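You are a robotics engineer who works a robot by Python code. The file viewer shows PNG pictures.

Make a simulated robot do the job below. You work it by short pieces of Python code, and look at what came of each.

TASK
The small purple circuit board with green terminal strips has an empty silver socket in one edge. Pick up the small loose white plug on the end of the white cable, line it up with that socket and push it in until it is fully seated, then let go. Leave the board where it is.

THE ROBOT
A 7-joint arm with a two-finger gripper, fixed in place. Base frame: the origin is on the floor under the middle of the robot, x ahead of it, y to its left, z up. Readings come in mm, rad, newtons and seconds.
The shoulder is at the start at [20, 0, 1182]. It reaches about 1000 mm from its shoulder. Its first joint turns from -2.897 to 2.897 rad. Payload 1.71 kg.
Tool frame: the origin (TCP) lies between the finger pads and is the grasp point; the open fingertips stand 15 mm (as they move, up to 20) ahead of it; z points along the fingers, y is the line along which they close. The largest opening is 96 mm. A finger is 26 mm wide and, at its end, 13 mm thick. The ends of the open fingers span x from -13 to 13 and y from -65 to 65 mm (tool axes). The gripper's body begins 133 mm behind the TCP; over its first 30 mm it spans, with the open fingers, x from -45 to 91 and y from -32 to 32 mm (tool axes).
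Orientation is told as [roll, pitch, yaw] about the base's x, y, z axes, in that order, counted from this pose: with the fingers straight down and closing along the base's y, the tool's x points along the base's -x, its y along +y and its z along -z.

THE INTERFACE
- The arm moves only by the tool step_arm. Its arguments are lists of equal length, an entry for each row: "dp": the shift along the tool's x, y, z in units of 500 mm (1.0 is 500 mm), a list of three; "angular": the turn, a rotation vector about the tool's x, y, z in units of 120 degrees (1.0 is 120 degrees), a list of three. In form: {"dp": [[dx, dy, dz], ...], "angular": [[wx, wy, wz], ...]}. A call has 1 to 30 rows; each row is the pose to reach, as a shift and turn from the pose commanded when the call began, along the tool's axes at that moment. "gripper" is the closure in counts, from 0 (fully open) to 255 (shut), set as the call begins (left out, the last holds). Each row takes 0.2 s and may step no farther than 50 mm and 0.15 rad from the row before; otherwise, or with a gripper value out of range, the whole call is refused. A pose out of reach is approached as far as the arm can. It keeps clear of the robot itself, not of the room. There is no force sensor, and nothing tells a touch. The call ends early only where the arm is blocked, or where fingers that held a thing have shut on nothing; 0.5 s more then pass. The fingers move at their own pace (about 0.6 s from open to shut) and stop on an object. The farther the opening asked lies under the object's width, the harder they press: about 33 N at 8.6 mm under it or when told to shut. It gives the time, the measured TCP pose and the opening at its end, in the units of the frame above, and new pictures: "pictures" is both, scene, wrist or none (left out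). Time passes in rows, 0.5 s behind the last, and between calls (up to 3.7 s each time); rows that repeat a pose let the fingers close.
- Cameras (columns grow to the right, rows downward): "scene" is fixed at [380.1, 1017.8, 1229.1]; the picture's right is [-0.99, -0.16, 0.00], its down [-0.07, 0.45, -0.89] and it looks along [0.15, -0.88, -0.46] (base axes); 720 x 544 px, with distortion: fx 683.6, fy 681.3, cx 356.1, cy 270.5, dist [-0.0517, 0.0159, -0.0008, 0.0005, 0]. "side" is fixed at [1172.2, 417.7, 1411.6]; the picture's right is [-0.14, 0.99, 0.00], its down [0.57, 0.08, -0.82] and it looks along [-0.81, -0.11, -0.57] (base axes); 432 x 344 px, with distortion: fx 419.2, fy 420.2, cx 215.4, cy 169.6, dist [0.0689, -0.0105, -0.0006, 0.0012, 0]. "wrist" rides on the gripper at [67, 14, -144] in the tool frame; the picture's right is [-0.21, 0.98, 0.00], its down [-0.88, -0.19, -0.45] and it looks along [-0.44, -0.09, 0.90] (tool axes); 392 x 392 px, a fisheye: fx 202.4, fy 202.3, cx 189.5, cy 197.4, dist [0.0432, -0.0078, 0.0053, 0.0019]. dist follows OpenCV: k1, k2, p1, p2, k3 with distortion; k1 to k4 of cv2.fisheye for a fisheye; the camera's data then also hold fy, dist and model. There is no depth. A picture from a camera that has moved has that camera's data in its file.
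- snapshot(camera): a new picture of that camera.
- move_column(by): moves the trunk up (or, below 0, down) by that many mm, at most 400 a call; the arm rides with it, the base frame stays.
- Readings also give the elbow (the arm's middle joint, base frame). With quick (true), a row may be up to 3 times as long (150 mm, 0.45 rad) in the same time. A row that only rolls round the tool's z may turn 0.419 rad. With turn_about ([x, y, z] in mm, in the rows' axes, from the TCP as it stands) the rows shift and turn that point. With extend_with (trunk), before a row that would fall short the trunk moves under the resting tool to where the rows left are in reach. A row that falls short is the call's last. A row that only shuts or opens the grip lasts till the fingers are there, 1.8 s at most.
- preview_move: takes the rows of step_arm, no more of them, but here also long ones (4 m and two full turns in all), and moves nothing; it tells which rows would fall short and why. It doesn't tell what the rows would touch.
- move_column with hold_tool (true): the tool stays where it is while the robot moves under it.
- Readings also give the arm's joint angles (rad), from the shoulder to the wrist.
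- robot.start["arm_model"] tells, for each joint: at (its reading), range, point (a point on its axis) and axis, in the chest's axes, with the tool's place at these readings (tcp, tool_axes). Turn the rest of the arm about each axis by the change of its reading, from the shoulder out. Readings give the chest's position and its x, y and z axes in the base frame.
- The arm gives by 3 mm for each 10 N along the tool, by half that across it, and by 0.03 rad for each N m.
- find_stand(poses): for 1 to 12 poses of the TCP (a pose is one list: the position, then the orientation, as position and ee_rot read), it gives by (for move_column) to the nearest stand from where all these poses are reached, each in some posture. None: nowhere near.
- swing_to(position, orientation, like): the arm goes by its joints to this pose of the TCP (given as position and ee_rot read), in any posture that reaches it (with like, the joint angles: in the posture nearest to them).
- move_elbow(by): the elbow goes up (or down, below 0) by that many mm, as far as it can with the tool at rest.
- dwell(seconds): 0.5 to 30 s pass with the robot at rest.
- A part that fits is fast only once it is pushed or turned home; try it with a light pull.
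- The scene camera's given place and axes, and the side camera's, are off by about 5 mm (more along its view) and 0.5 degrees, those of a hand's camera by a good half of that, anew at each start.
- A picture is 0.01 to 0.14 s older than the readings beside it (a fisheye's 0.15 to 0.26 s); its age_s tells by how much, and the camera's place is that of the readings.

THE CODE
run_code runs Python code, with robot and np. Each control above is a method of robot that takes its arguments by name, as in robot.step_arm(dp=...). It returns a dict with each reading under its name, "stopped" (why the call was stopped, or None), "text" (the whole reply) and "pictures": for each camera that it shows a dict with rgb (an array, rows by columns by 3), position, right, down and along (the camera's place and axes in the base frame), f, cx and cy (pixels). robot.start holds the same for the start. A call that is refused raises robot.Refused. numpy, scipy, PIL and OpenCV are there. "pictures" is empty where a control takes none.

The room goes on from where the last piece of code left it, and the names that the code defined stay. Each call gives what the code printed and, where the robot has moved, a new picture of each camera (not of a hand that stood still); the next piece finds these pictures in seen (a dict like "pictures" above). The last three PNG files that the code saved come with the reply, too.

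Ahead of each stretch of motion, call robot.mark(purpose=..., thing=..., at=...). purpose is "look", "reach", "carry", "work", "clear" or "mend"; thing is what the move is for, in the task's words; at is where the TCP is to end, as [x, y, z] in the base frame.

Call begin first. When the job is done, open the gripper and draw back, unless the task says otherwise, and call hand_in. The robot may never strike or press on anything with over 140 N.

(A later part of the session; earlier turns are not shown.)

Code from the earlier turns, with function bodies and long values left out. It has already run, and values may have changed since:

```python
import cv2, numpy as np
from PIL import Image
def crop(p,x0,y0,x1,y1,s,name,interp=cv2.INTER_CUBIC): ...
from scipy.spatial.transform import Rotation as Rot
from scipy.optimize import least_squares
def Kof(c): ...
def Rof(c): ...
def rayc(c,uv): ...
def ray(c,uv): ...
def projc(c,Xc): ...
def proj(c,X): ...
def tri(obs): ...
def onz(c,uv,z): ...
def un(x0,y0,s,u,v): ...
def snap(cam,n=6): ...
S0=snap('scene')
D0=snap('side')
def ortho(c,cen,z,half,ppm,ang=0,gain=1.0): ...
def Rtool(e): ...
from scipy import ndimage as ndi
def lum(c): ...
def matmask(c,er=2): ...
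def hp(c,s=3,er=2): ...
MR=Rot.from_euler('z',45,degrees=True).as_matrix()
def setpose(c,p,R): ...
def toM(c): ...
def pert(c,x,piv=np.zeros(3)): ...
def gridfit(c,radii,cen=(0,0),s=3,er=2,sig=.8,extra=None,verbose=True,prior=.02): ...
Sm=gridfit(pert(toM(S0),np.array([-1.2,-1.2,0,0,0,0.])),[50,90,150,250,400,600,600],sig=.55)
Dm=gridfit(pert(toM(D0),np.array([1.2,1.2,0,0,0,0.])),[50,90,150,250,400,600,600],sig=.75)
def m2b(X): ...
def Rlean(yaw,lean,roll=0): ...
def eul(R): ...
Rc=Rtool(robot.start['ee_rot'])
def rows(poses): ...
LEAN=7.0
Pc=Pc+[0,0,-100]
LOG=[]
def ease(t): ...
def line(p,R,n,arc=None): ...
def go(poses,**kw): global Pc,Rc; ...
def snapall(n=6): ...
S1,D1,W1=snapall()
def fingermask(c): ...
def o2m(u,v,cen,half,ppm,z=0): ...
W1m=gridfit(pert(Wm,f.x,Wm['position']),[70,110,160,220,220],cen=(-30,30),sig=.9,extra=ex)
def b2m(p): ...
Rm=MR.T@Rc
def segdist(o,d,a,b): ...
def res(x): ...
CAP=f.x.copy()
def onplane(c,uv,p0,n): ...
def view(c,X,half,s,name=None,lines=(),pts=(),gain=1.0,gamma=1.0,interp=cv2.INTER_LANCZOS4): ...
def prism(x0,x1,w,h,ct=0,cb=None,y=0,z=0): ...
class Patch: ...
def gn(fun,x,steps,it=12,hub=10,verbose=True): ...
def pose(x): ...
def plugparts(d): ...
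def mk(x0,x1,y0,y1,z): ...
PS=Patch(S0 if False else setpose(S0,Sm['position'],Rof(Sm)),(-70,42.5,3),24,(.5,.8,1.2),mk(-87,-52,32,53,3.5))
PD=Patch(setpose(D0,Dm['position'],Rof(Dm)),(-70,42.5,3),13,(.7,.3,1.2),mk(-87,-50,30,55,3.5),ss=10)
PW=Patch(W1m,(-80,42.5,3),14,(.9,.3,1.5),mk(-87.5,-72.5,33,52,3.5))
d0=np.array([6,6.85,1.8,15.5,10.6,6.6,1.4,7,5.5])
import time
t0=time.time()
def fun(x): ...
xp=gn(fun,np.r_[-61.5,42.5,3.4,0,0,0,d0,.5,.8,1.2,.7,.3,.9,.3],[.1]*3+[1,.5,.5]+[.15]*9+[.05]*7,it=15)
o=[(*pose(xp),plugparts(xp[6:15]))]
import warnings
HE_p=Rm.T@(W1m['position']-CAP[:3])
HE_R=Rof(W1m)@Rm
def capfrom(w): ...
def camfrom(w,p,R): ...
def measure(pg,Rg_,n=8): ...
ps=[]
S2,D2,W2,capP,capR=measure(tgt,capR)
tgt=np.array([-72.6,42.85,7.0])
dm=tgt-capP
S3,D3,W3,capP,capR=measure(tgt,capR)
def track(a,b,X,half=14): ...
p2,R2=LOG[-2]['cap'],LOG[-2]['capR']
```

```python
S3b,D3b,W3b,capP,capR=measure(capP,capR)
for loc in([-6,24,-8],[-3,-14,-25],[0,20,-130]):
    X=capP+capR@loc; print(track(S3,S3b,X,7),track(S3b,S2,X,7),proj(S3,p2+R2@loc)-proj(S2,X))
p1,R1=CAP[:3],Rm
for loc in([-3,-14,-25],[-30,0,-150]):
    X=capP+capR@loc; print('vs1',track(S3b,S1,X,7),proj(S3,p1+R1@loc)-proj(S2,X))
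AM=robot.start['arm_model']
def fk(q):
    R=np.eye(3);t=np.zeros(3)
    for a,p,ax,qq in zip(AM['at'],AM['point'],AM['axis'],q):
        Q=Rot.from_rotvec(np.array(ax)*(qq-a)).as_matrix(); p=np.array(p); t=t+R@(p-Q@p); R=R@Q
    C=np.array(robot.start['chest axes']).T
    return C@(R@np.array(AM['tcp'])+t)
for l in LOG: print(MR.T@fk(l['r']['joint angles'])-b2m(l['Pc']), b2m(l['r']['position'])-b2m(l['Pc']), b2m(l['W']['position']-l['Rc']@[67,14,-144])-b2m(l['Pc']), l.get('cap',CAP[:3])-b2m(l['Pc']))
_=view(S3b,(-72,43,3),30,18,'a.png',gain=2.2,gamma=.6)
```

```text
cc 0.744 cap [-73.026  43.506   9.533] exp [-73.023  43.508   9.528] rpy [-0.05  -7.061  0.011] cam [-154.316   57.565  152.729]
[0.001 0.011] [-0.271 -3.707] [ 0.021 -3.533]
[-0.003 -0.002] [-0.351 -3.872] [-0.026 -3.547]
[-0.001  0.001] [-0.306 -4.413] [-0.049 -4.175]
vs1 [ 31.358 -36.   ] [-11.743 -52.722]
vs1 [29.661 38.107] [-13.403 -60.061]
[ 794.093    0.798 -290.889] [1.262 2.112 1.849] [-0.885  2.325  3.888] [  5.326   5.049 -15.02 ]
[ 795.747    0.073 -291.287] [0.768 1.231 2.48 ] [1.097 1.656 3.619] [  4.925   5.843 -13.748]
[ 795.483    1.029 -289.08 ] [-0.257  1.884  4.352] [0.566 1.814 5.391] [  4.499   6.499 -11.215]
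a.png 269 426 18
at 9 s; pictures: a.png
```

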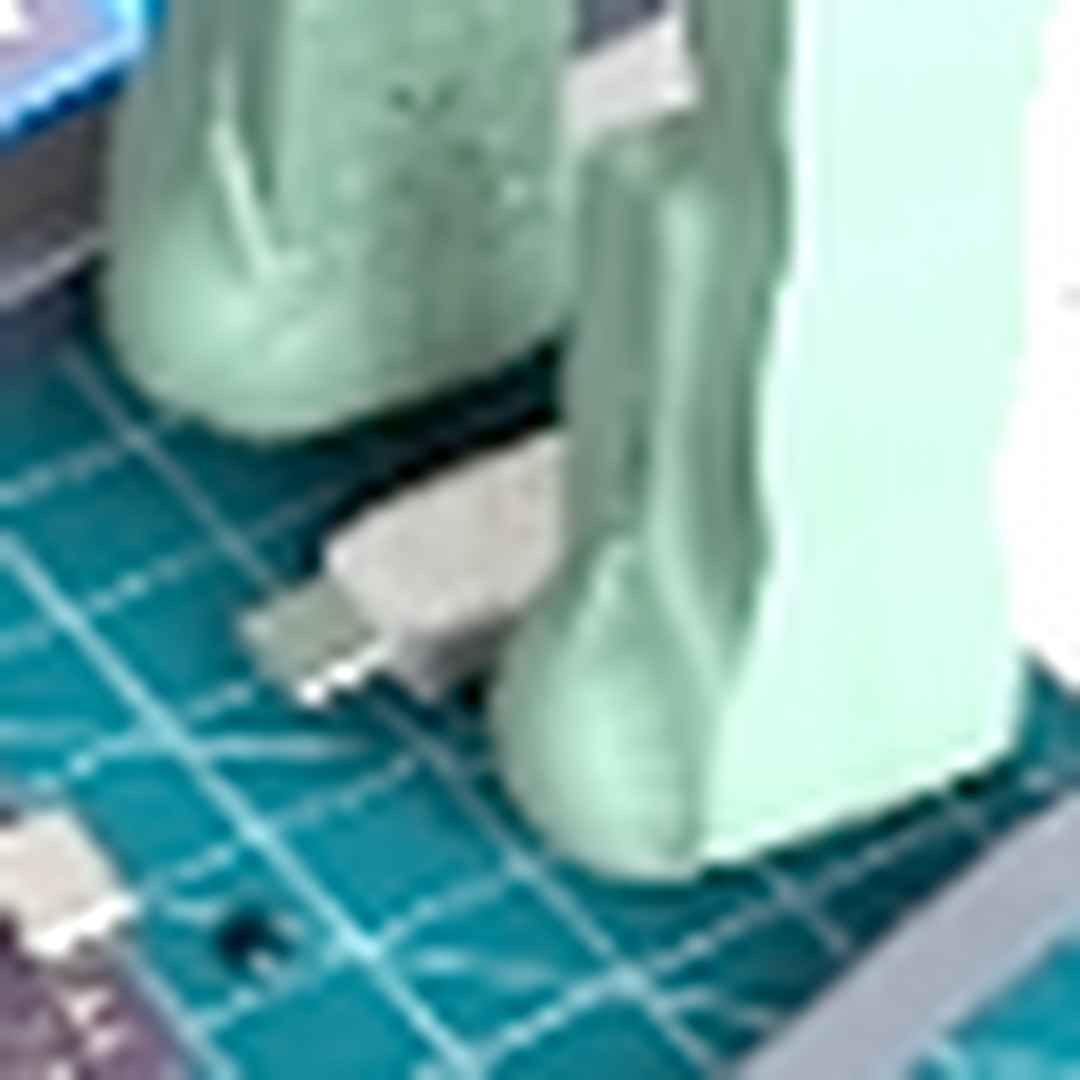

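```python
r=go(line(Pc+MR@np.array([0.2,-0.2,-1.5]),Rc,2),gripper=208)
S4,D4,W4,capP4,capR4=measure(capP+[0,0,-.7],capR)
X=capP+capR@[-30,0,-160]; print(track(S3b,S4,X,12),proj(S3,capP4+capR4@[-30,0,-160])-proj(S2,X))
capP,capR=capP4,capR4
_=view(S4,(-72,43,3),30,18,'a.png',gain=2.2,gamma=.6)
_=view(W4,(-62,45,3),50,11,'c.png',gain=1.3)
```

```text
time: 9.4
position: [515.2, 532.6, 805.4]
ee_rot: [0.0, -0.121, 0.78]
finger_gap: 16.9
joint angles: [-0.777, 1.138, 0.148, 1.009, -0.199, 0.876, 0.168]
elbow: [289.7, 270.3, 1218.4]
joints allow a turn about the tool's z of: [3.316, -3.491]
trunk travel left (down, up): [-162.0, 224.0]
chest position: [17.4, -0.7, 1081.0]
chest axes: [[0.9999, 0.0, -0.0162], [0.0, 1.0, 0.0004], [0.0162, -0.0004, 0.9999]]
cmd [515.797 531.85  799.248] [ 0.    -0.122  0.785] stopped None
cc 0.766 cap [-72.606  42.458   8.598] exp [-73.026  43.506   8.833] rpy [ 0.108 -6.967 -0.024] cam [-153.657   56.147  151.964]
[-1.669 -0.39 ] [-1.559  0.531]
a.png 269 426 18
c.png 143 142 11
at 9 s; pictures: scene, wrist, side, a.png, c.png
```

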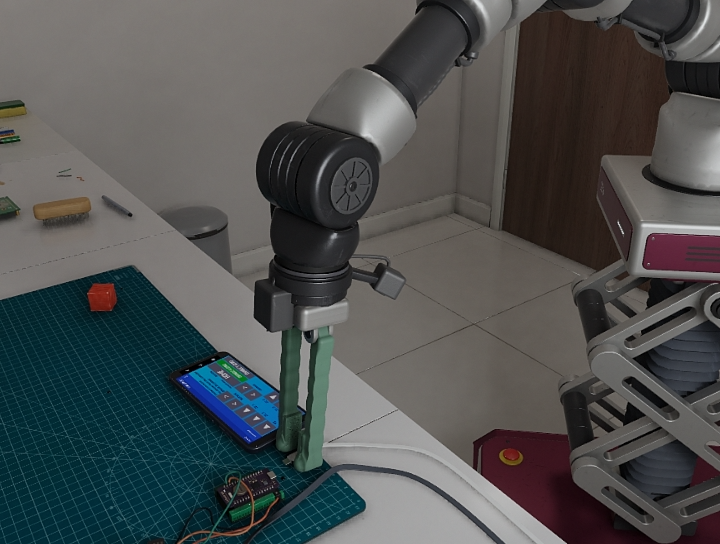

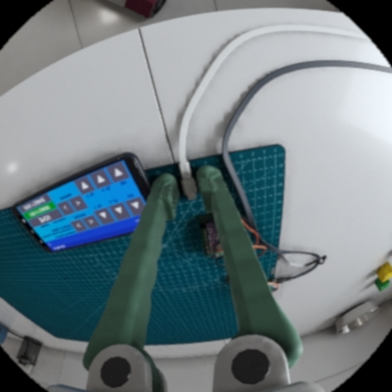

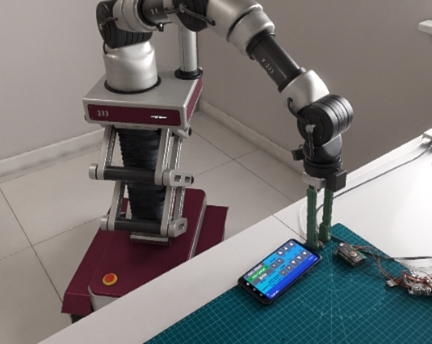

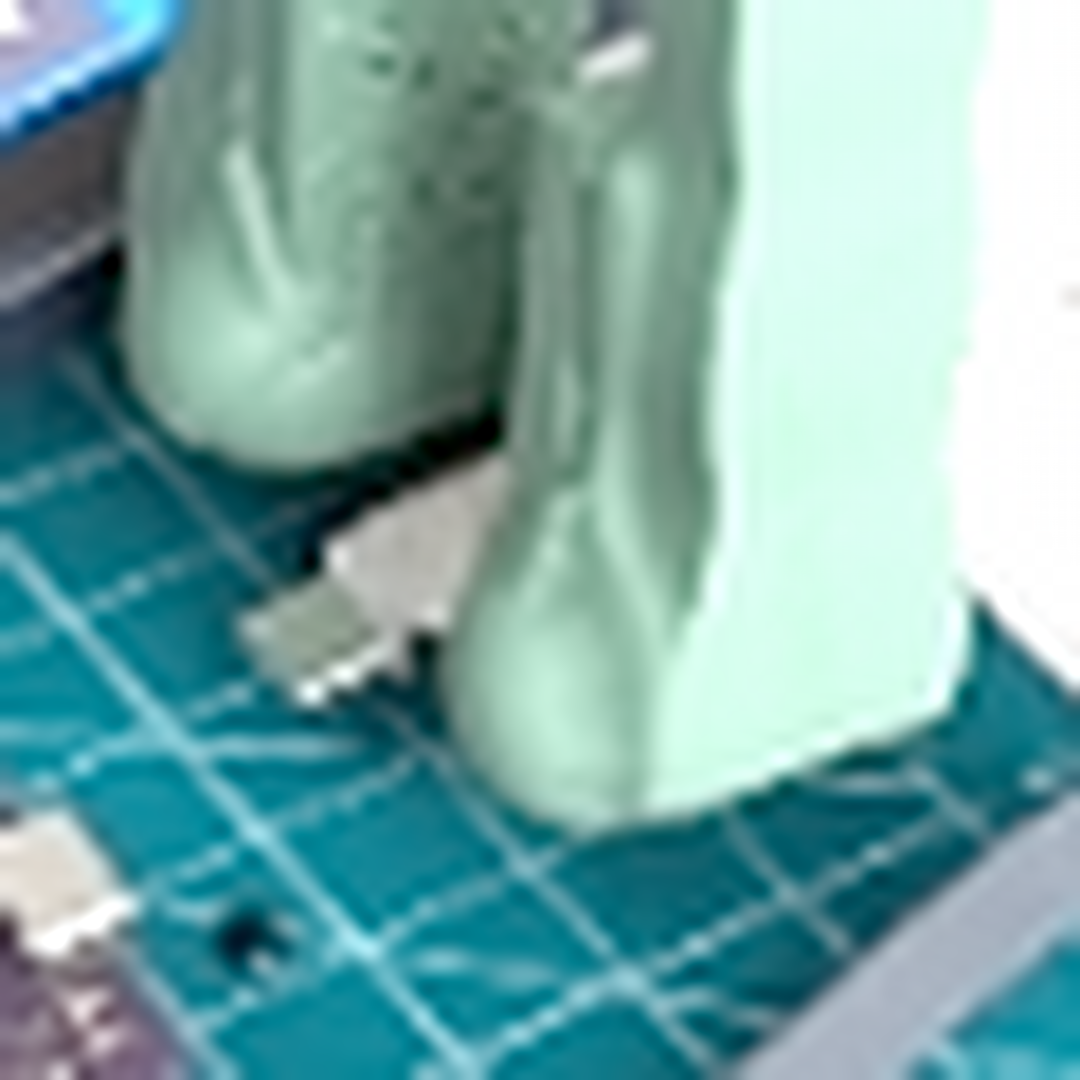

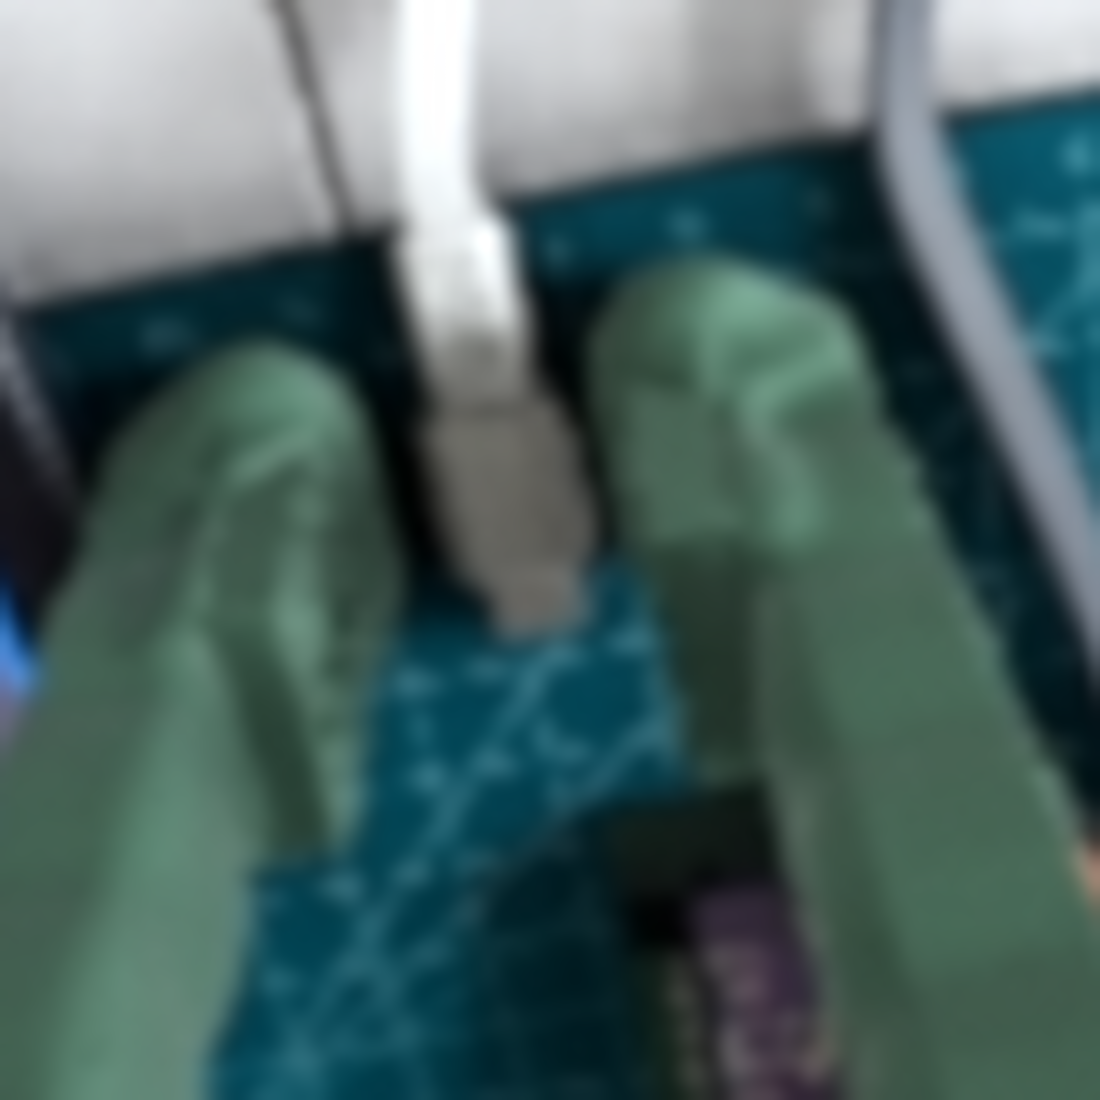

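```python
ps=[(Pc+[0,0,z],Rc) for z in(1.0,2.0,2.5)]
r=go(ps,gripper=255)
S5,D5,W5,capP5,capR5=measure(capP,capR)
X=capP+capR@[-30,0,-160]; print(track(S4,S5,X,12),proj(S3,capP5+capR5@[-30,0,-160])-proj(S2,X))
capP,capR=capP5,capR5
_=view(S5,(-72,43,3),30,18,'a.png',gain=2.2,gamma=.6)
view(D5,(-65,48,10),30,18,'b.png')
_=view(W5,(-62,45,3),40,14,'c.png',gain=1.6)
```

```text
time: 10.1
position: [515.3, 534.4, 806.2]
ee_rot: [0.001, -0.126, 0.777]
finger_gap: 10.9
joint angles: [-0.777, 1.133, 0.147, 1.019, -0.199, 0.867, 0.171]
elbow: [283.8, 273.1, 1218.4]
joints allow a turn about the tool's z of: [3.316, -3.491]
trunk travel left (down, up): [-162.0, 224.0]
chest position: [17.7, -0.2, 1081.0]
chest axes: [[0.9999, 0.0, -0.0165], [0.0, 1.0, 0.0], [0.0165, 0.0, 0.9999]]
cmd [515.797 531.85  801.748] [ 0.    -0.122  0.785] stopped None
cc 0.748 cap [-72.465  43.391   8.672] exp [-72.606  42.458   8.598] rpy [ 0.048 -7.147 -0.04 ] cam [-153.959   57.262  151.77 ]
[0.92  0.001] [1.043 0.282]
a.png 269 426 18
b.png 293 210 18
c.png 152 151 14
at 10 s; pictures: scene, wrist, side, a.png, b.png, c.png
```

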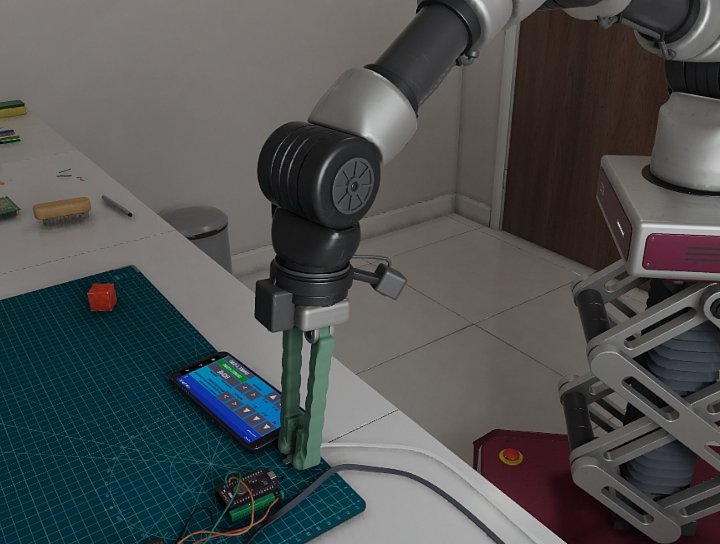

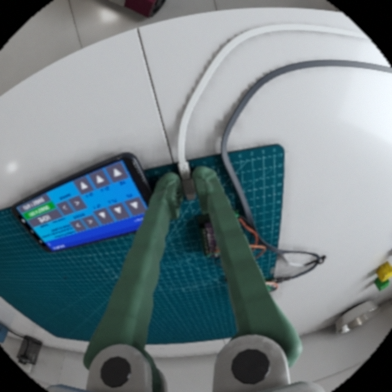

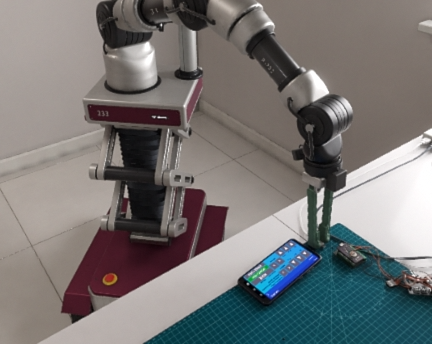

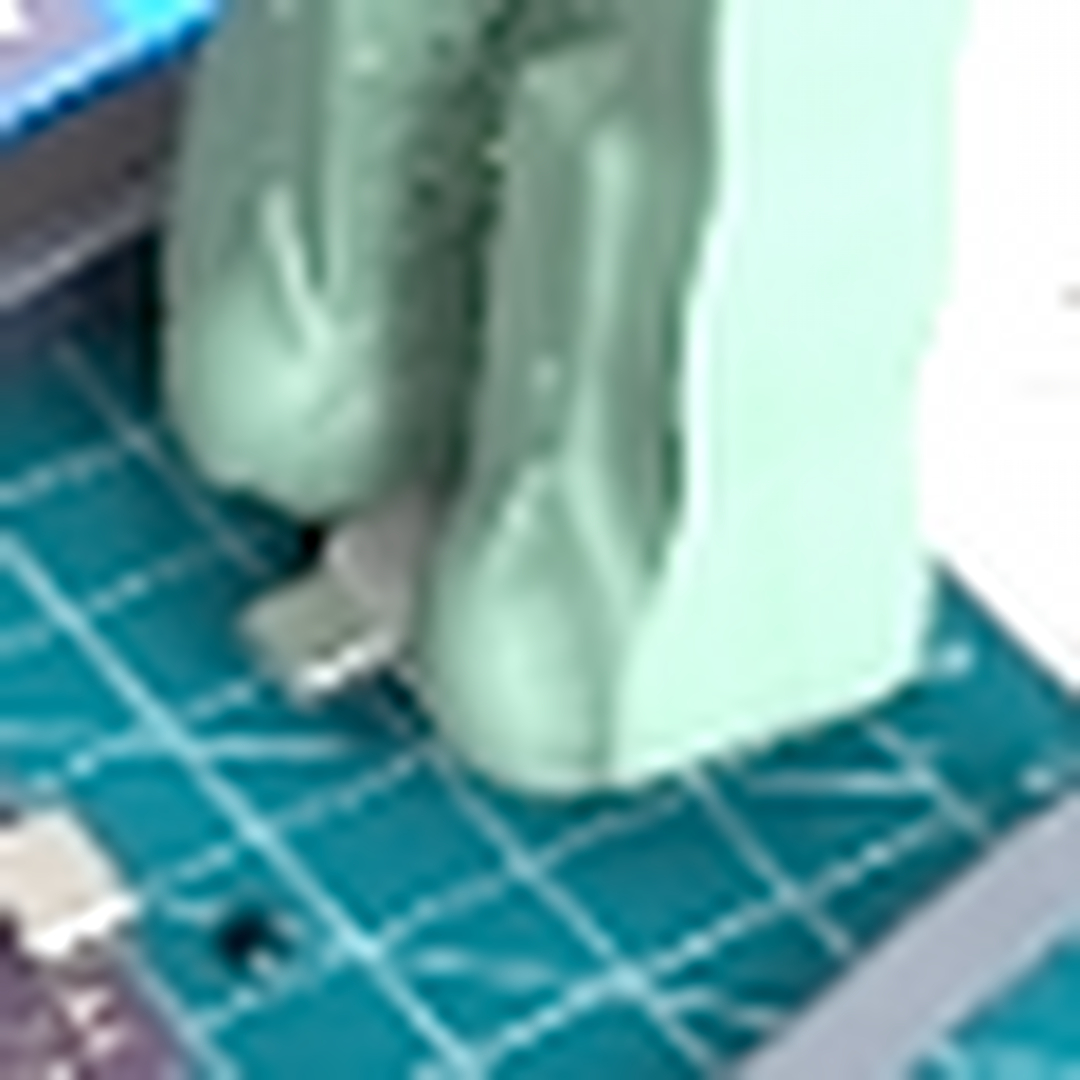

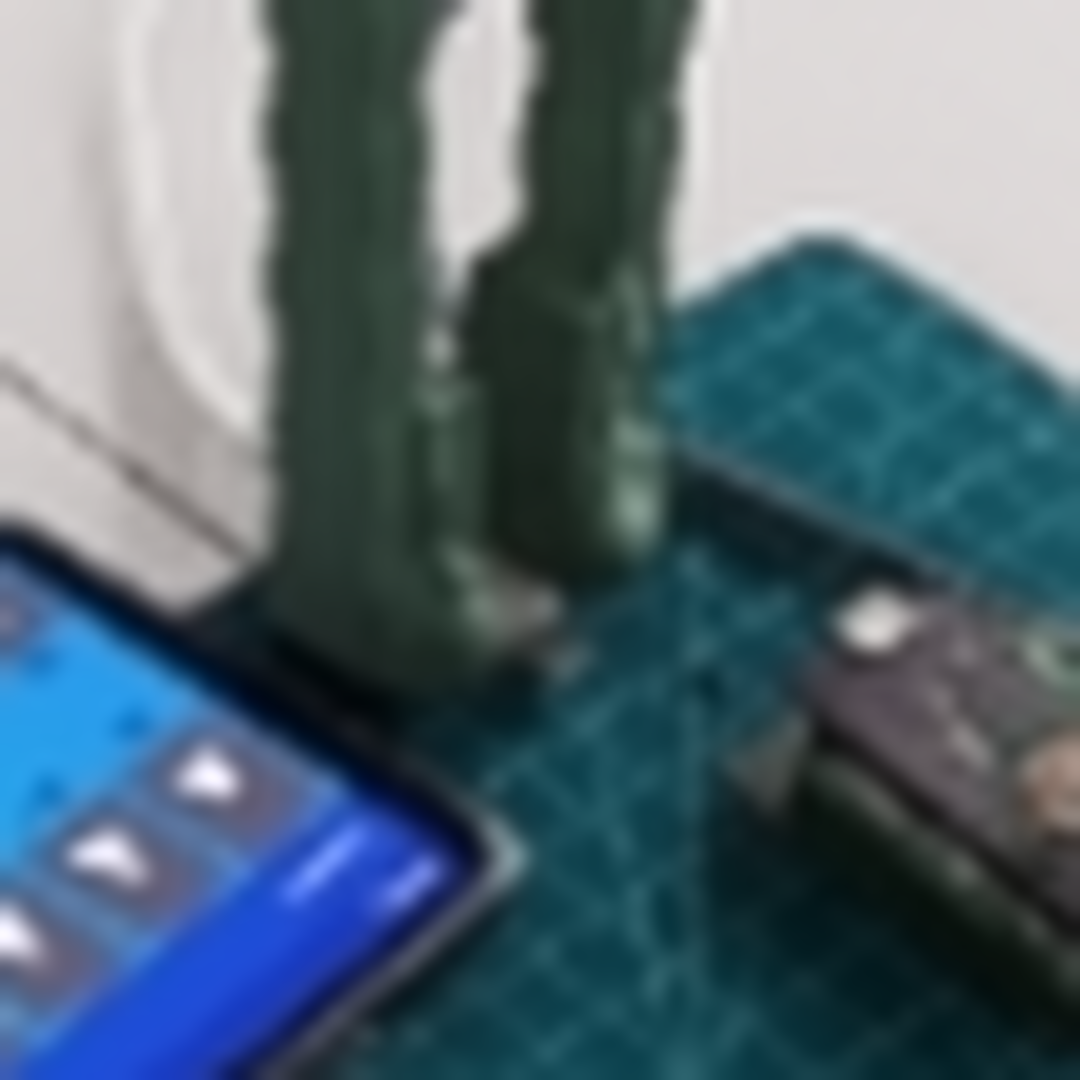

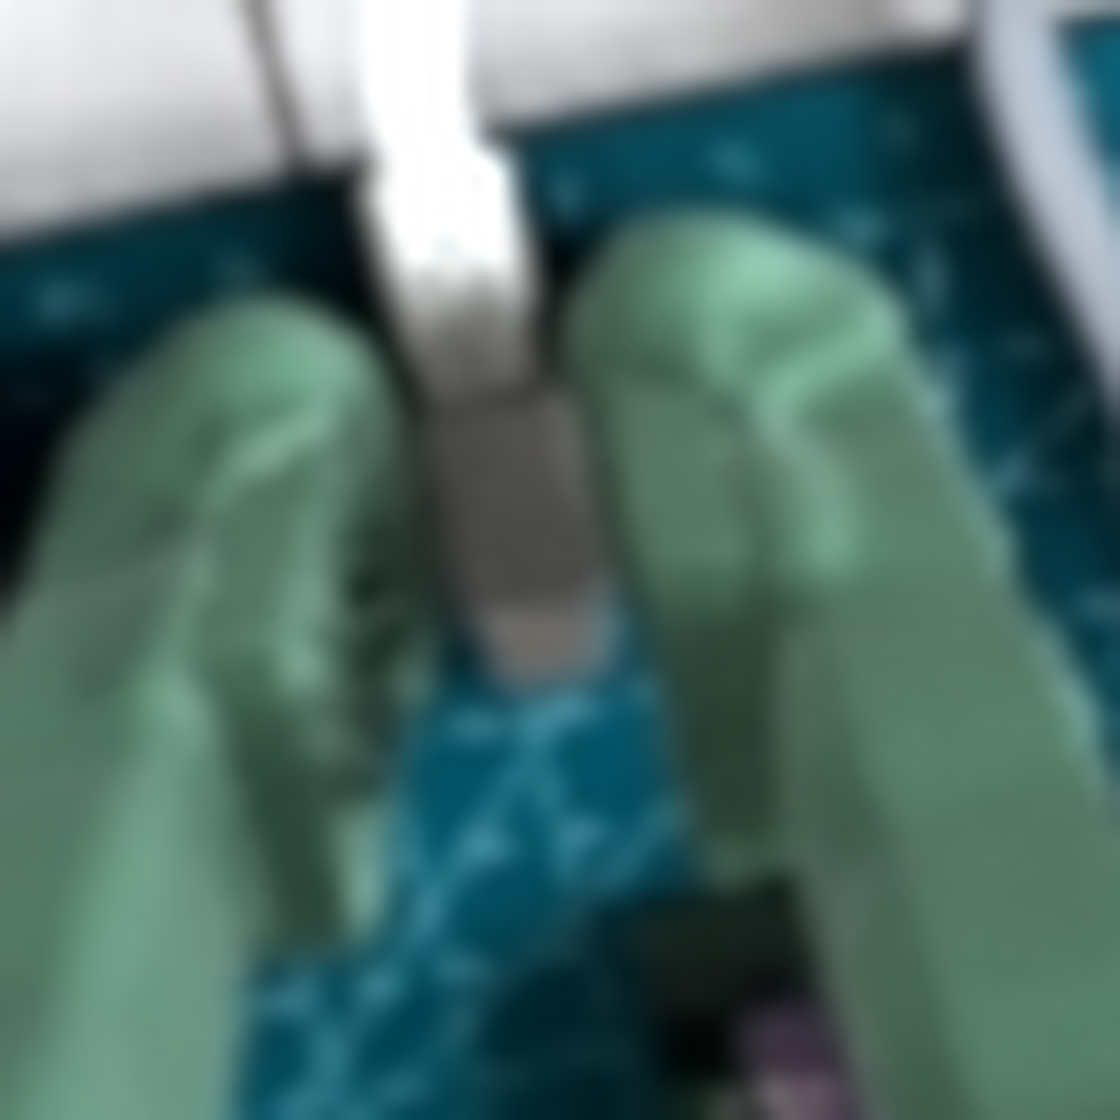

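```python
S0m=setpose(S0,Sm['position'],Rof(Sm));D0m=setpose(D0,Dm['position'],Rof(Dm))
im=ortho(S0m,(-12,62),15.2,35,16,ang=np.radians(-3.5),gain=2.0)
for k in range(0,1120,80): cv2.line(im,(0,k),(1119,k),(255,255,0),1)
Image.fromarray(im).save('a.png')
_=view(S0m,(-32,63,17),14,40,'b.png',gain=1.4,gamma=.8,interp=cv2.INTER_NEAREST)
Image.fromarray(np.vstack([np.hstack([view(c,(-32,63,17),14,20,gain=1.4,gamma=.8) for c in cc]) for cc in((W1m,W2),(W3,D0m))])).save('c.png')
```

```text
b.png 258 460 40
at 10 s; pictures: a.png, b.png, c.png
```

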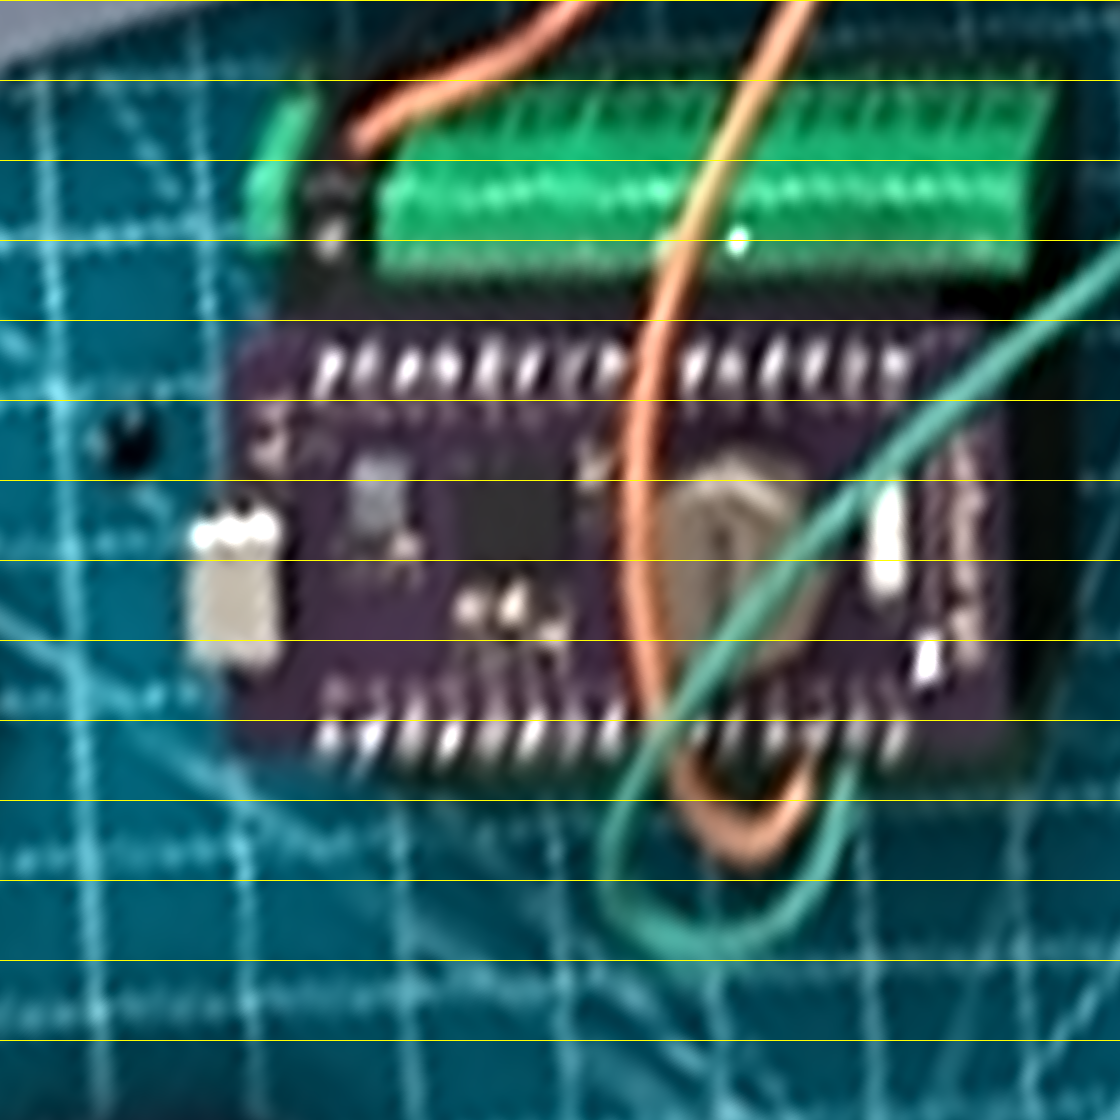

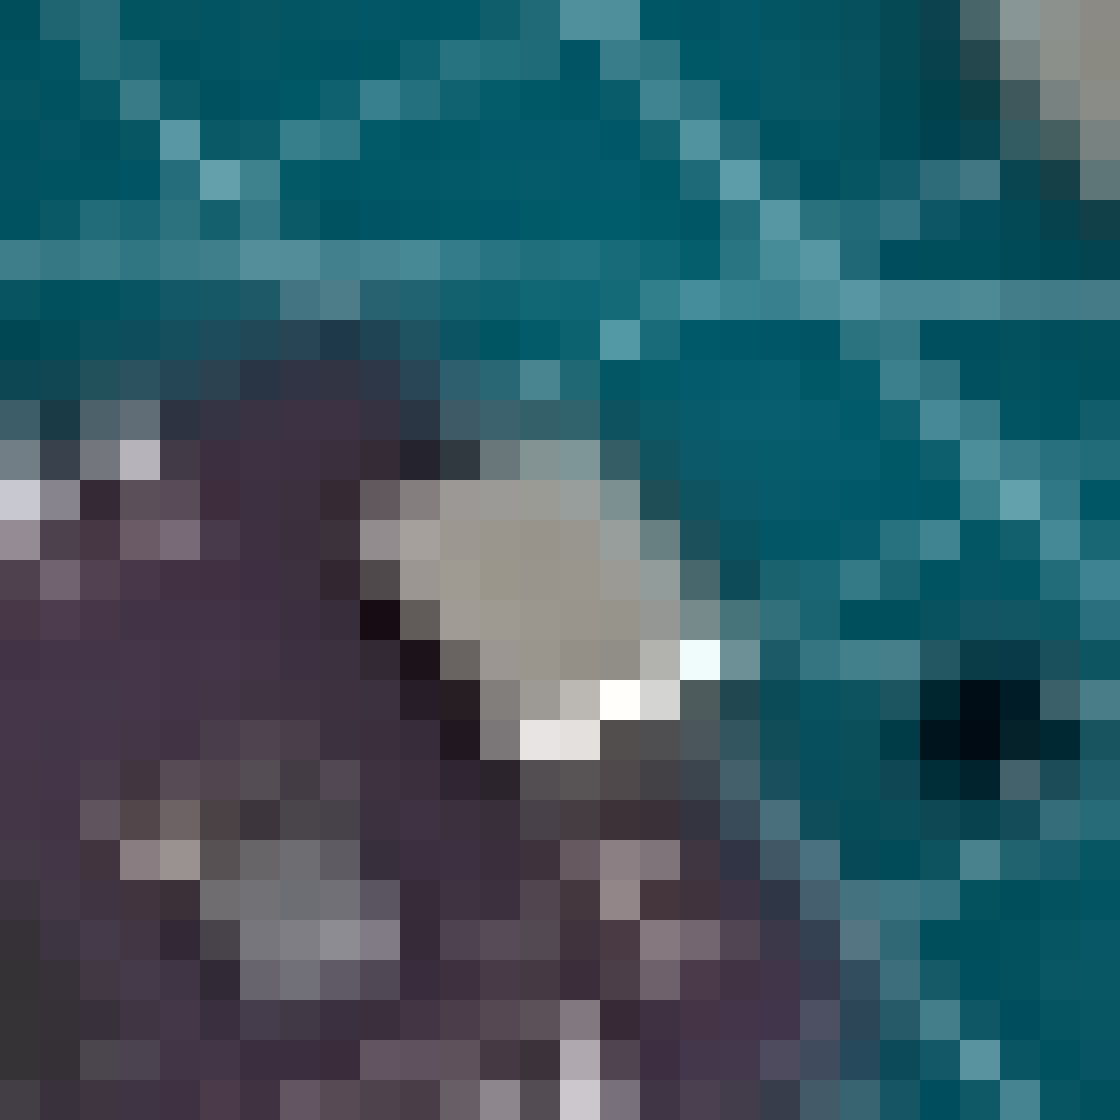

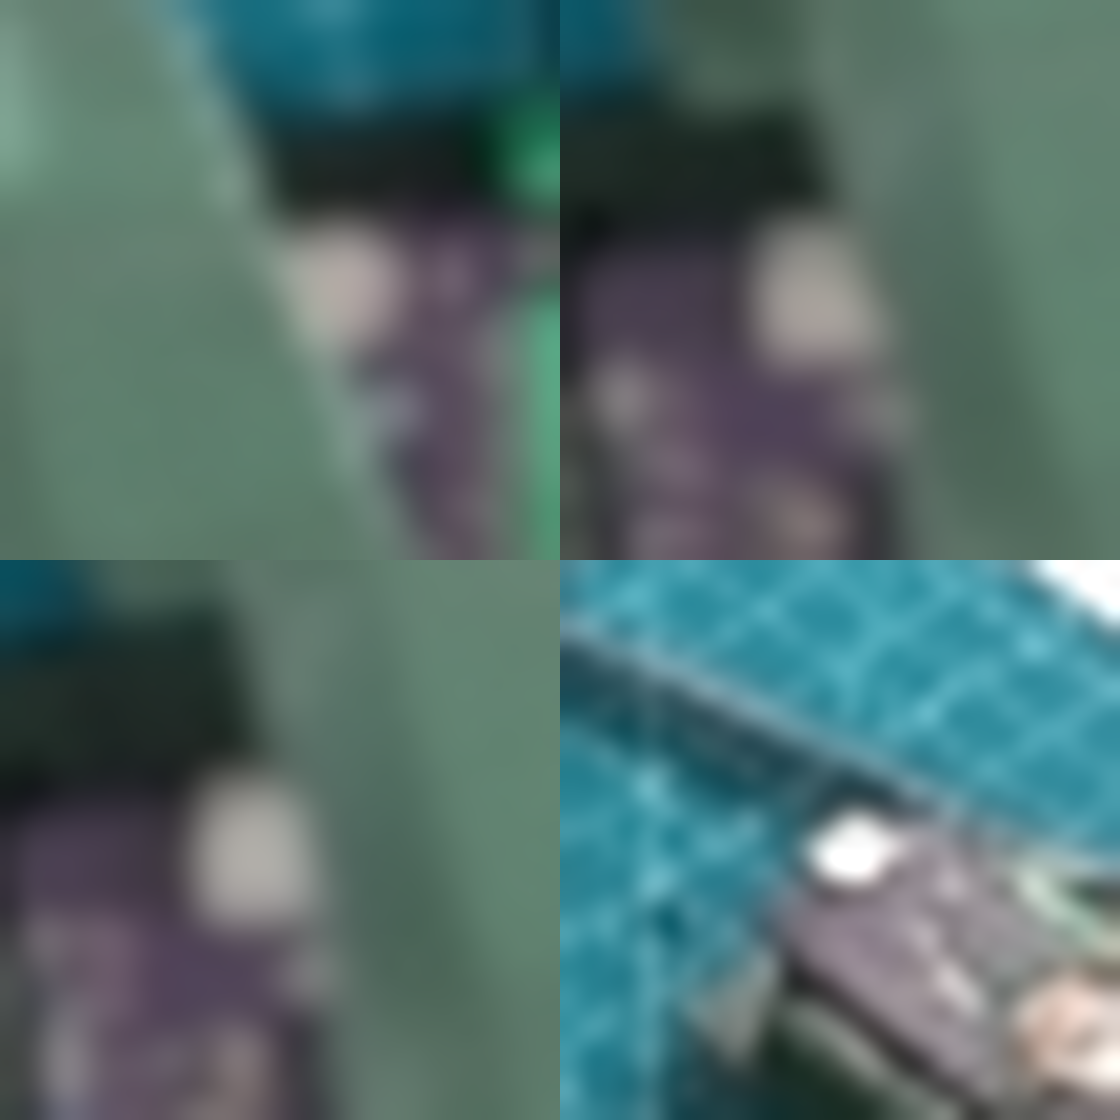

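```python
BY=-3.45; RB=Rot.from_euler('z',BY,degrees=True).as_matrix()
def sockparts(d):
    L,W,H,e=d
    return [prism(0,L,W,H,.35,.6),prism(e,50,27.5,1.6,z=-H/2-.8)]
def mkb(p,x0,x1,y0,y1,z):
    def f(c,uv):
        X=(onz(c,uv,p[2]+z)-p)@RB; return (X[:,0]>x0)&(X[:,0]<x1)&(X[:,1]>y0)&(X[:,1]<y1)
    return f
p0=np.array([-34.3,63.2,16.5]); s0=np.array([5.4,7.8,2.7,1.2])
for gam in(1.0,2.2):
  for SS,DD in((S0m,D0m),(S3,D3)):
    QS=Patch(SS,p0+[2.7,0,1],12,(.35,.4,1.0),mkb(p0,-2.5,8.3,-6.5,6.8,1.3),ss=10,gam=gam)
    QD=Patch(DD,p0+[2.7,0,1],8,(.6,0.,1.3),mkb(p0,-4,10,-9,8,1.3),ss=16,gam=gam)
    def fun(x):
        o=[(x[:3]-[0,0,x[5]/2],RB,sockparts(x[3:7]))]
        return np.r_[QS.res(o,(x[7],x[8],1.0)),QD.res(o,(x[9],x[10],1.3)),(x[3:7]-s0)*[5,5,30,5],(x[7:]-[.35,.4,.6,0])*30]
    xs=gn(fun,np.r_[p0+[0,0,1.35],s0,.35,.4,.6,0],[.08]*7+[.05]*4,it=15)
    QS.psf=(xs[7],xs[8],1.);QD.psf=(xs[9],xs[10],1.3)
  o=[(xs[:3]-[0,0,xs[5]/2],RB,sockparts(xs[3:7]))]
  Image.fromarray(np.hstack([q.show(o) for q in(QS,QD)])).save('a%d.png'%gam)
```

```text
rms 7.4 it 7 
 x [-33.915  63.643  18.167   5.606   8.06    1.385   1.929   0.268   0.219   0.626   1.825] 
 sd [0.095 0.149 0.148 0.111 0.16  0.191 0.419 0.054 0.263 0.107 1.135]
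rms 7.43 it 5 
 x [-33.852  63.662  18.343   5.551   7.844   1.848   1.75    0.292   0.316   0.641   1.878] 
 sd [0.109 0.172 0.176 0.107 0.168 0.273 0.502 0.075 0.287 0.108 1.175]
rms 4.95 it 5 
 x [-33.941  63.082  17.497   5.243   8.375   1.163   0.57    0.111   0.091   0.51    0.778] 
 sd [0.086 0.101 0.095 0.145 0.128 0.1   0.449 0.473 0.179 0.083 0.583]
rms 4.78 it 6 
 x [-33.953  63.094  17.617   5.125   7.989   1.461   0.269   0.172   0.119   0.491   0.786] 
 sd [0.07  0.104 0.103 0.126 0.128 0.153 0.621 0.101 0.219 0.081 0.565]
at 10 s; pictures: a1.png, a2.png
```

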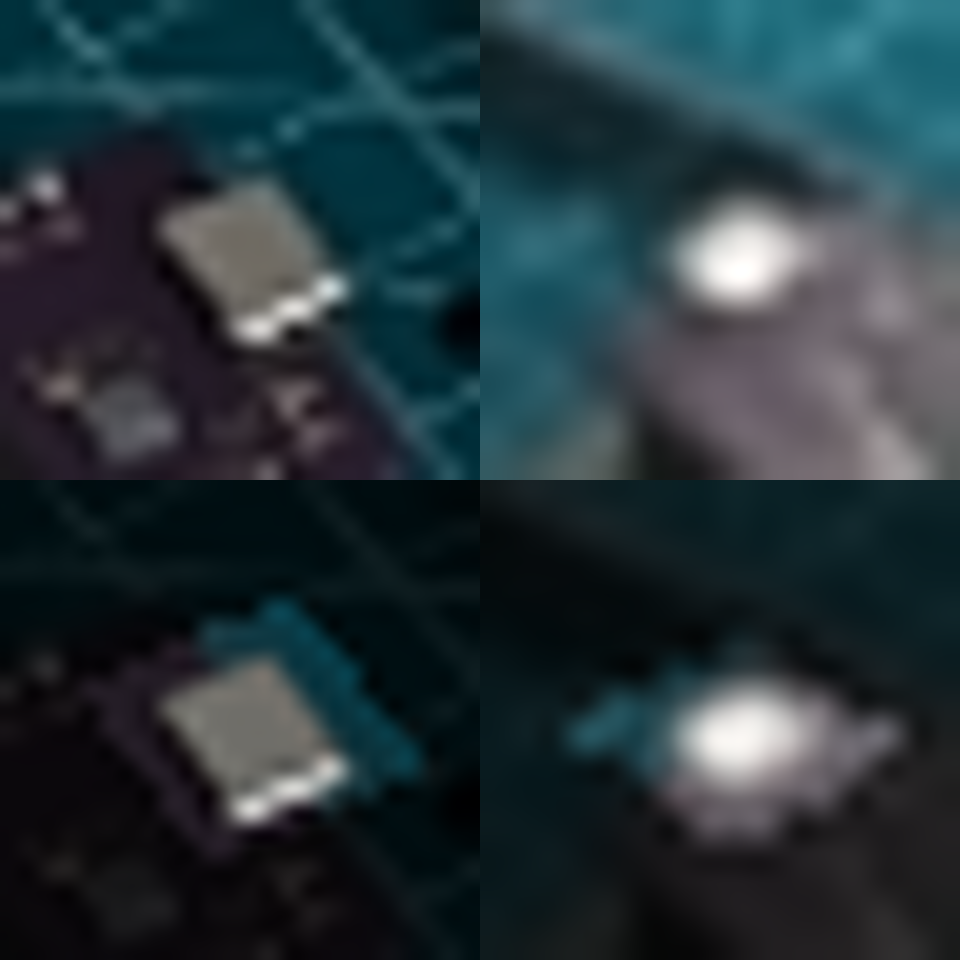

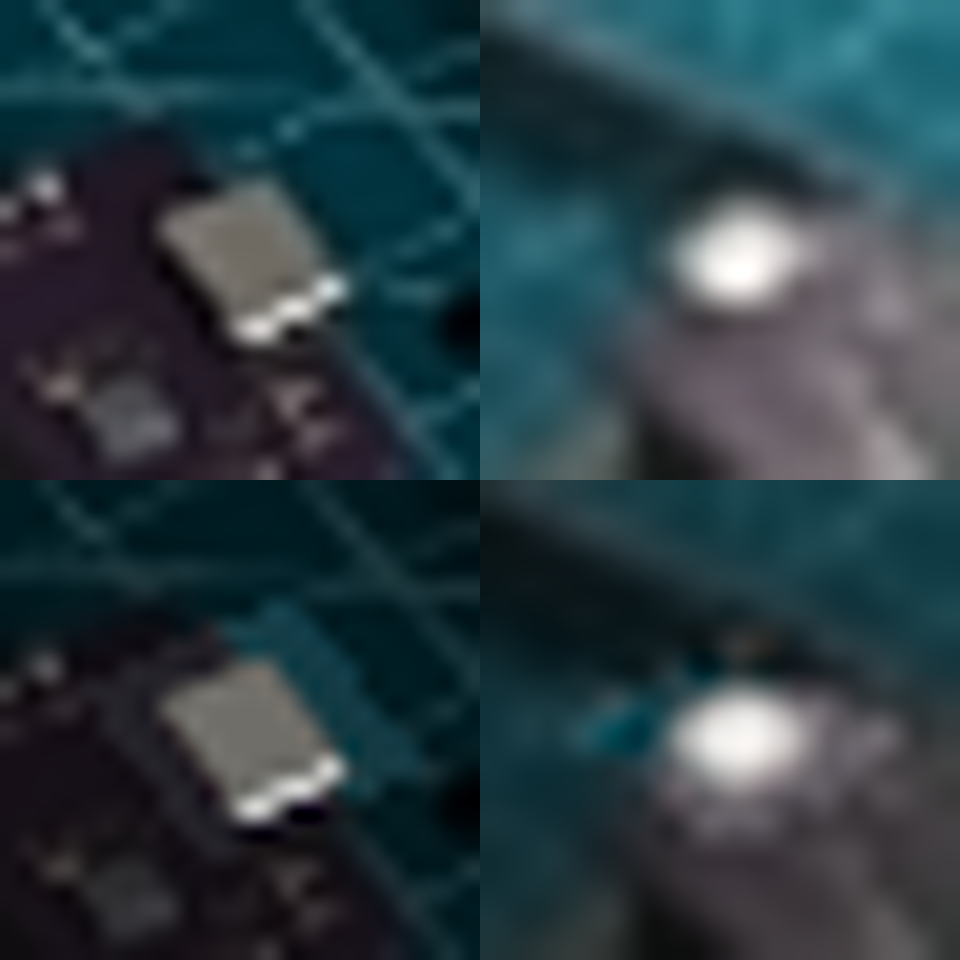

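```python
OFF=np.array([5.0,5.6,-14.3])
tgt=np.array([-54.9,65.1,21.9]); Rn=Rlean(45+BY,LEAN); pn=m2b(tgt-OFF)
robot.mark(purpose='carry',thing='small loose white plug',at=[float(x) for x in pn])
dm=MR.T@(pn-Pc); rv=Rot.from_matrix(Rc.T@Rn).as_rotvec(); ps=[]
for k in range(1,10):
    t=k/9; ps.append((Pc+MR@(dm*[ease(max(0,(t-.2)/.8)),ease(np.clip((t-.1)/.75,0,1)),ease(min(1,t/.6))]),Rc@Rot.from_rotvec(rv*ease(np.clip((t-.1)/.75,0,1))).as_matrix()))
print(robot.preview_move(**rows(ps))['text'])
r=go(ps)
S6,D6,W6,capP,capR=measure(tgt,MR.T@Rn,12)
_=view(S6,(-40,63,17),24,22,'a.png',gain=1.8,gamma=.7)
view(D6,(-40,63,17),18,30,'b.png')
_=view(W6,(-42,63,17),30,18,'c.png',gain=1.6)
```

```text
every row is in reach
time: 12.2
position: [511.0, 560.6, 817.8]
ee_rot: [-0.002, -0.127, 0.721]
finger_gap: 10.9
joint angles: [-0.826, 1.173, 0.129, 0.883, -0.187, 0.96, 0.244]
elbow: [275.8, 285.0, 1202.3]
joints allow a turn about the tool's z of: [3.142, -3.491]
trunk travel left (down, up): [-162.0, 224.0]
chest position: [17.9, -0.1, 1081.0]
chest axes: [[0.9999, 0.0, -0.0167], [0.0, 1.0, -0.0002], [0.0167, 0.0002, 0.9999]]
cmd [512.071 560.217 816.2  ] [ 0.    -0.122  0.725] stopped None
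cc 0.823 cap [-56.495  65.048  21.548] exp [-54.9  65.1  21.9] rpy [-0.04  -7.18  -3.448] cam [-137.086   83.979  164.578]
a.png 255 446 22
b.png 320 224 30
c.png 160 167 18
at 12 s; pictures: scene, wrist, side, a.png, b.png, c.png
```

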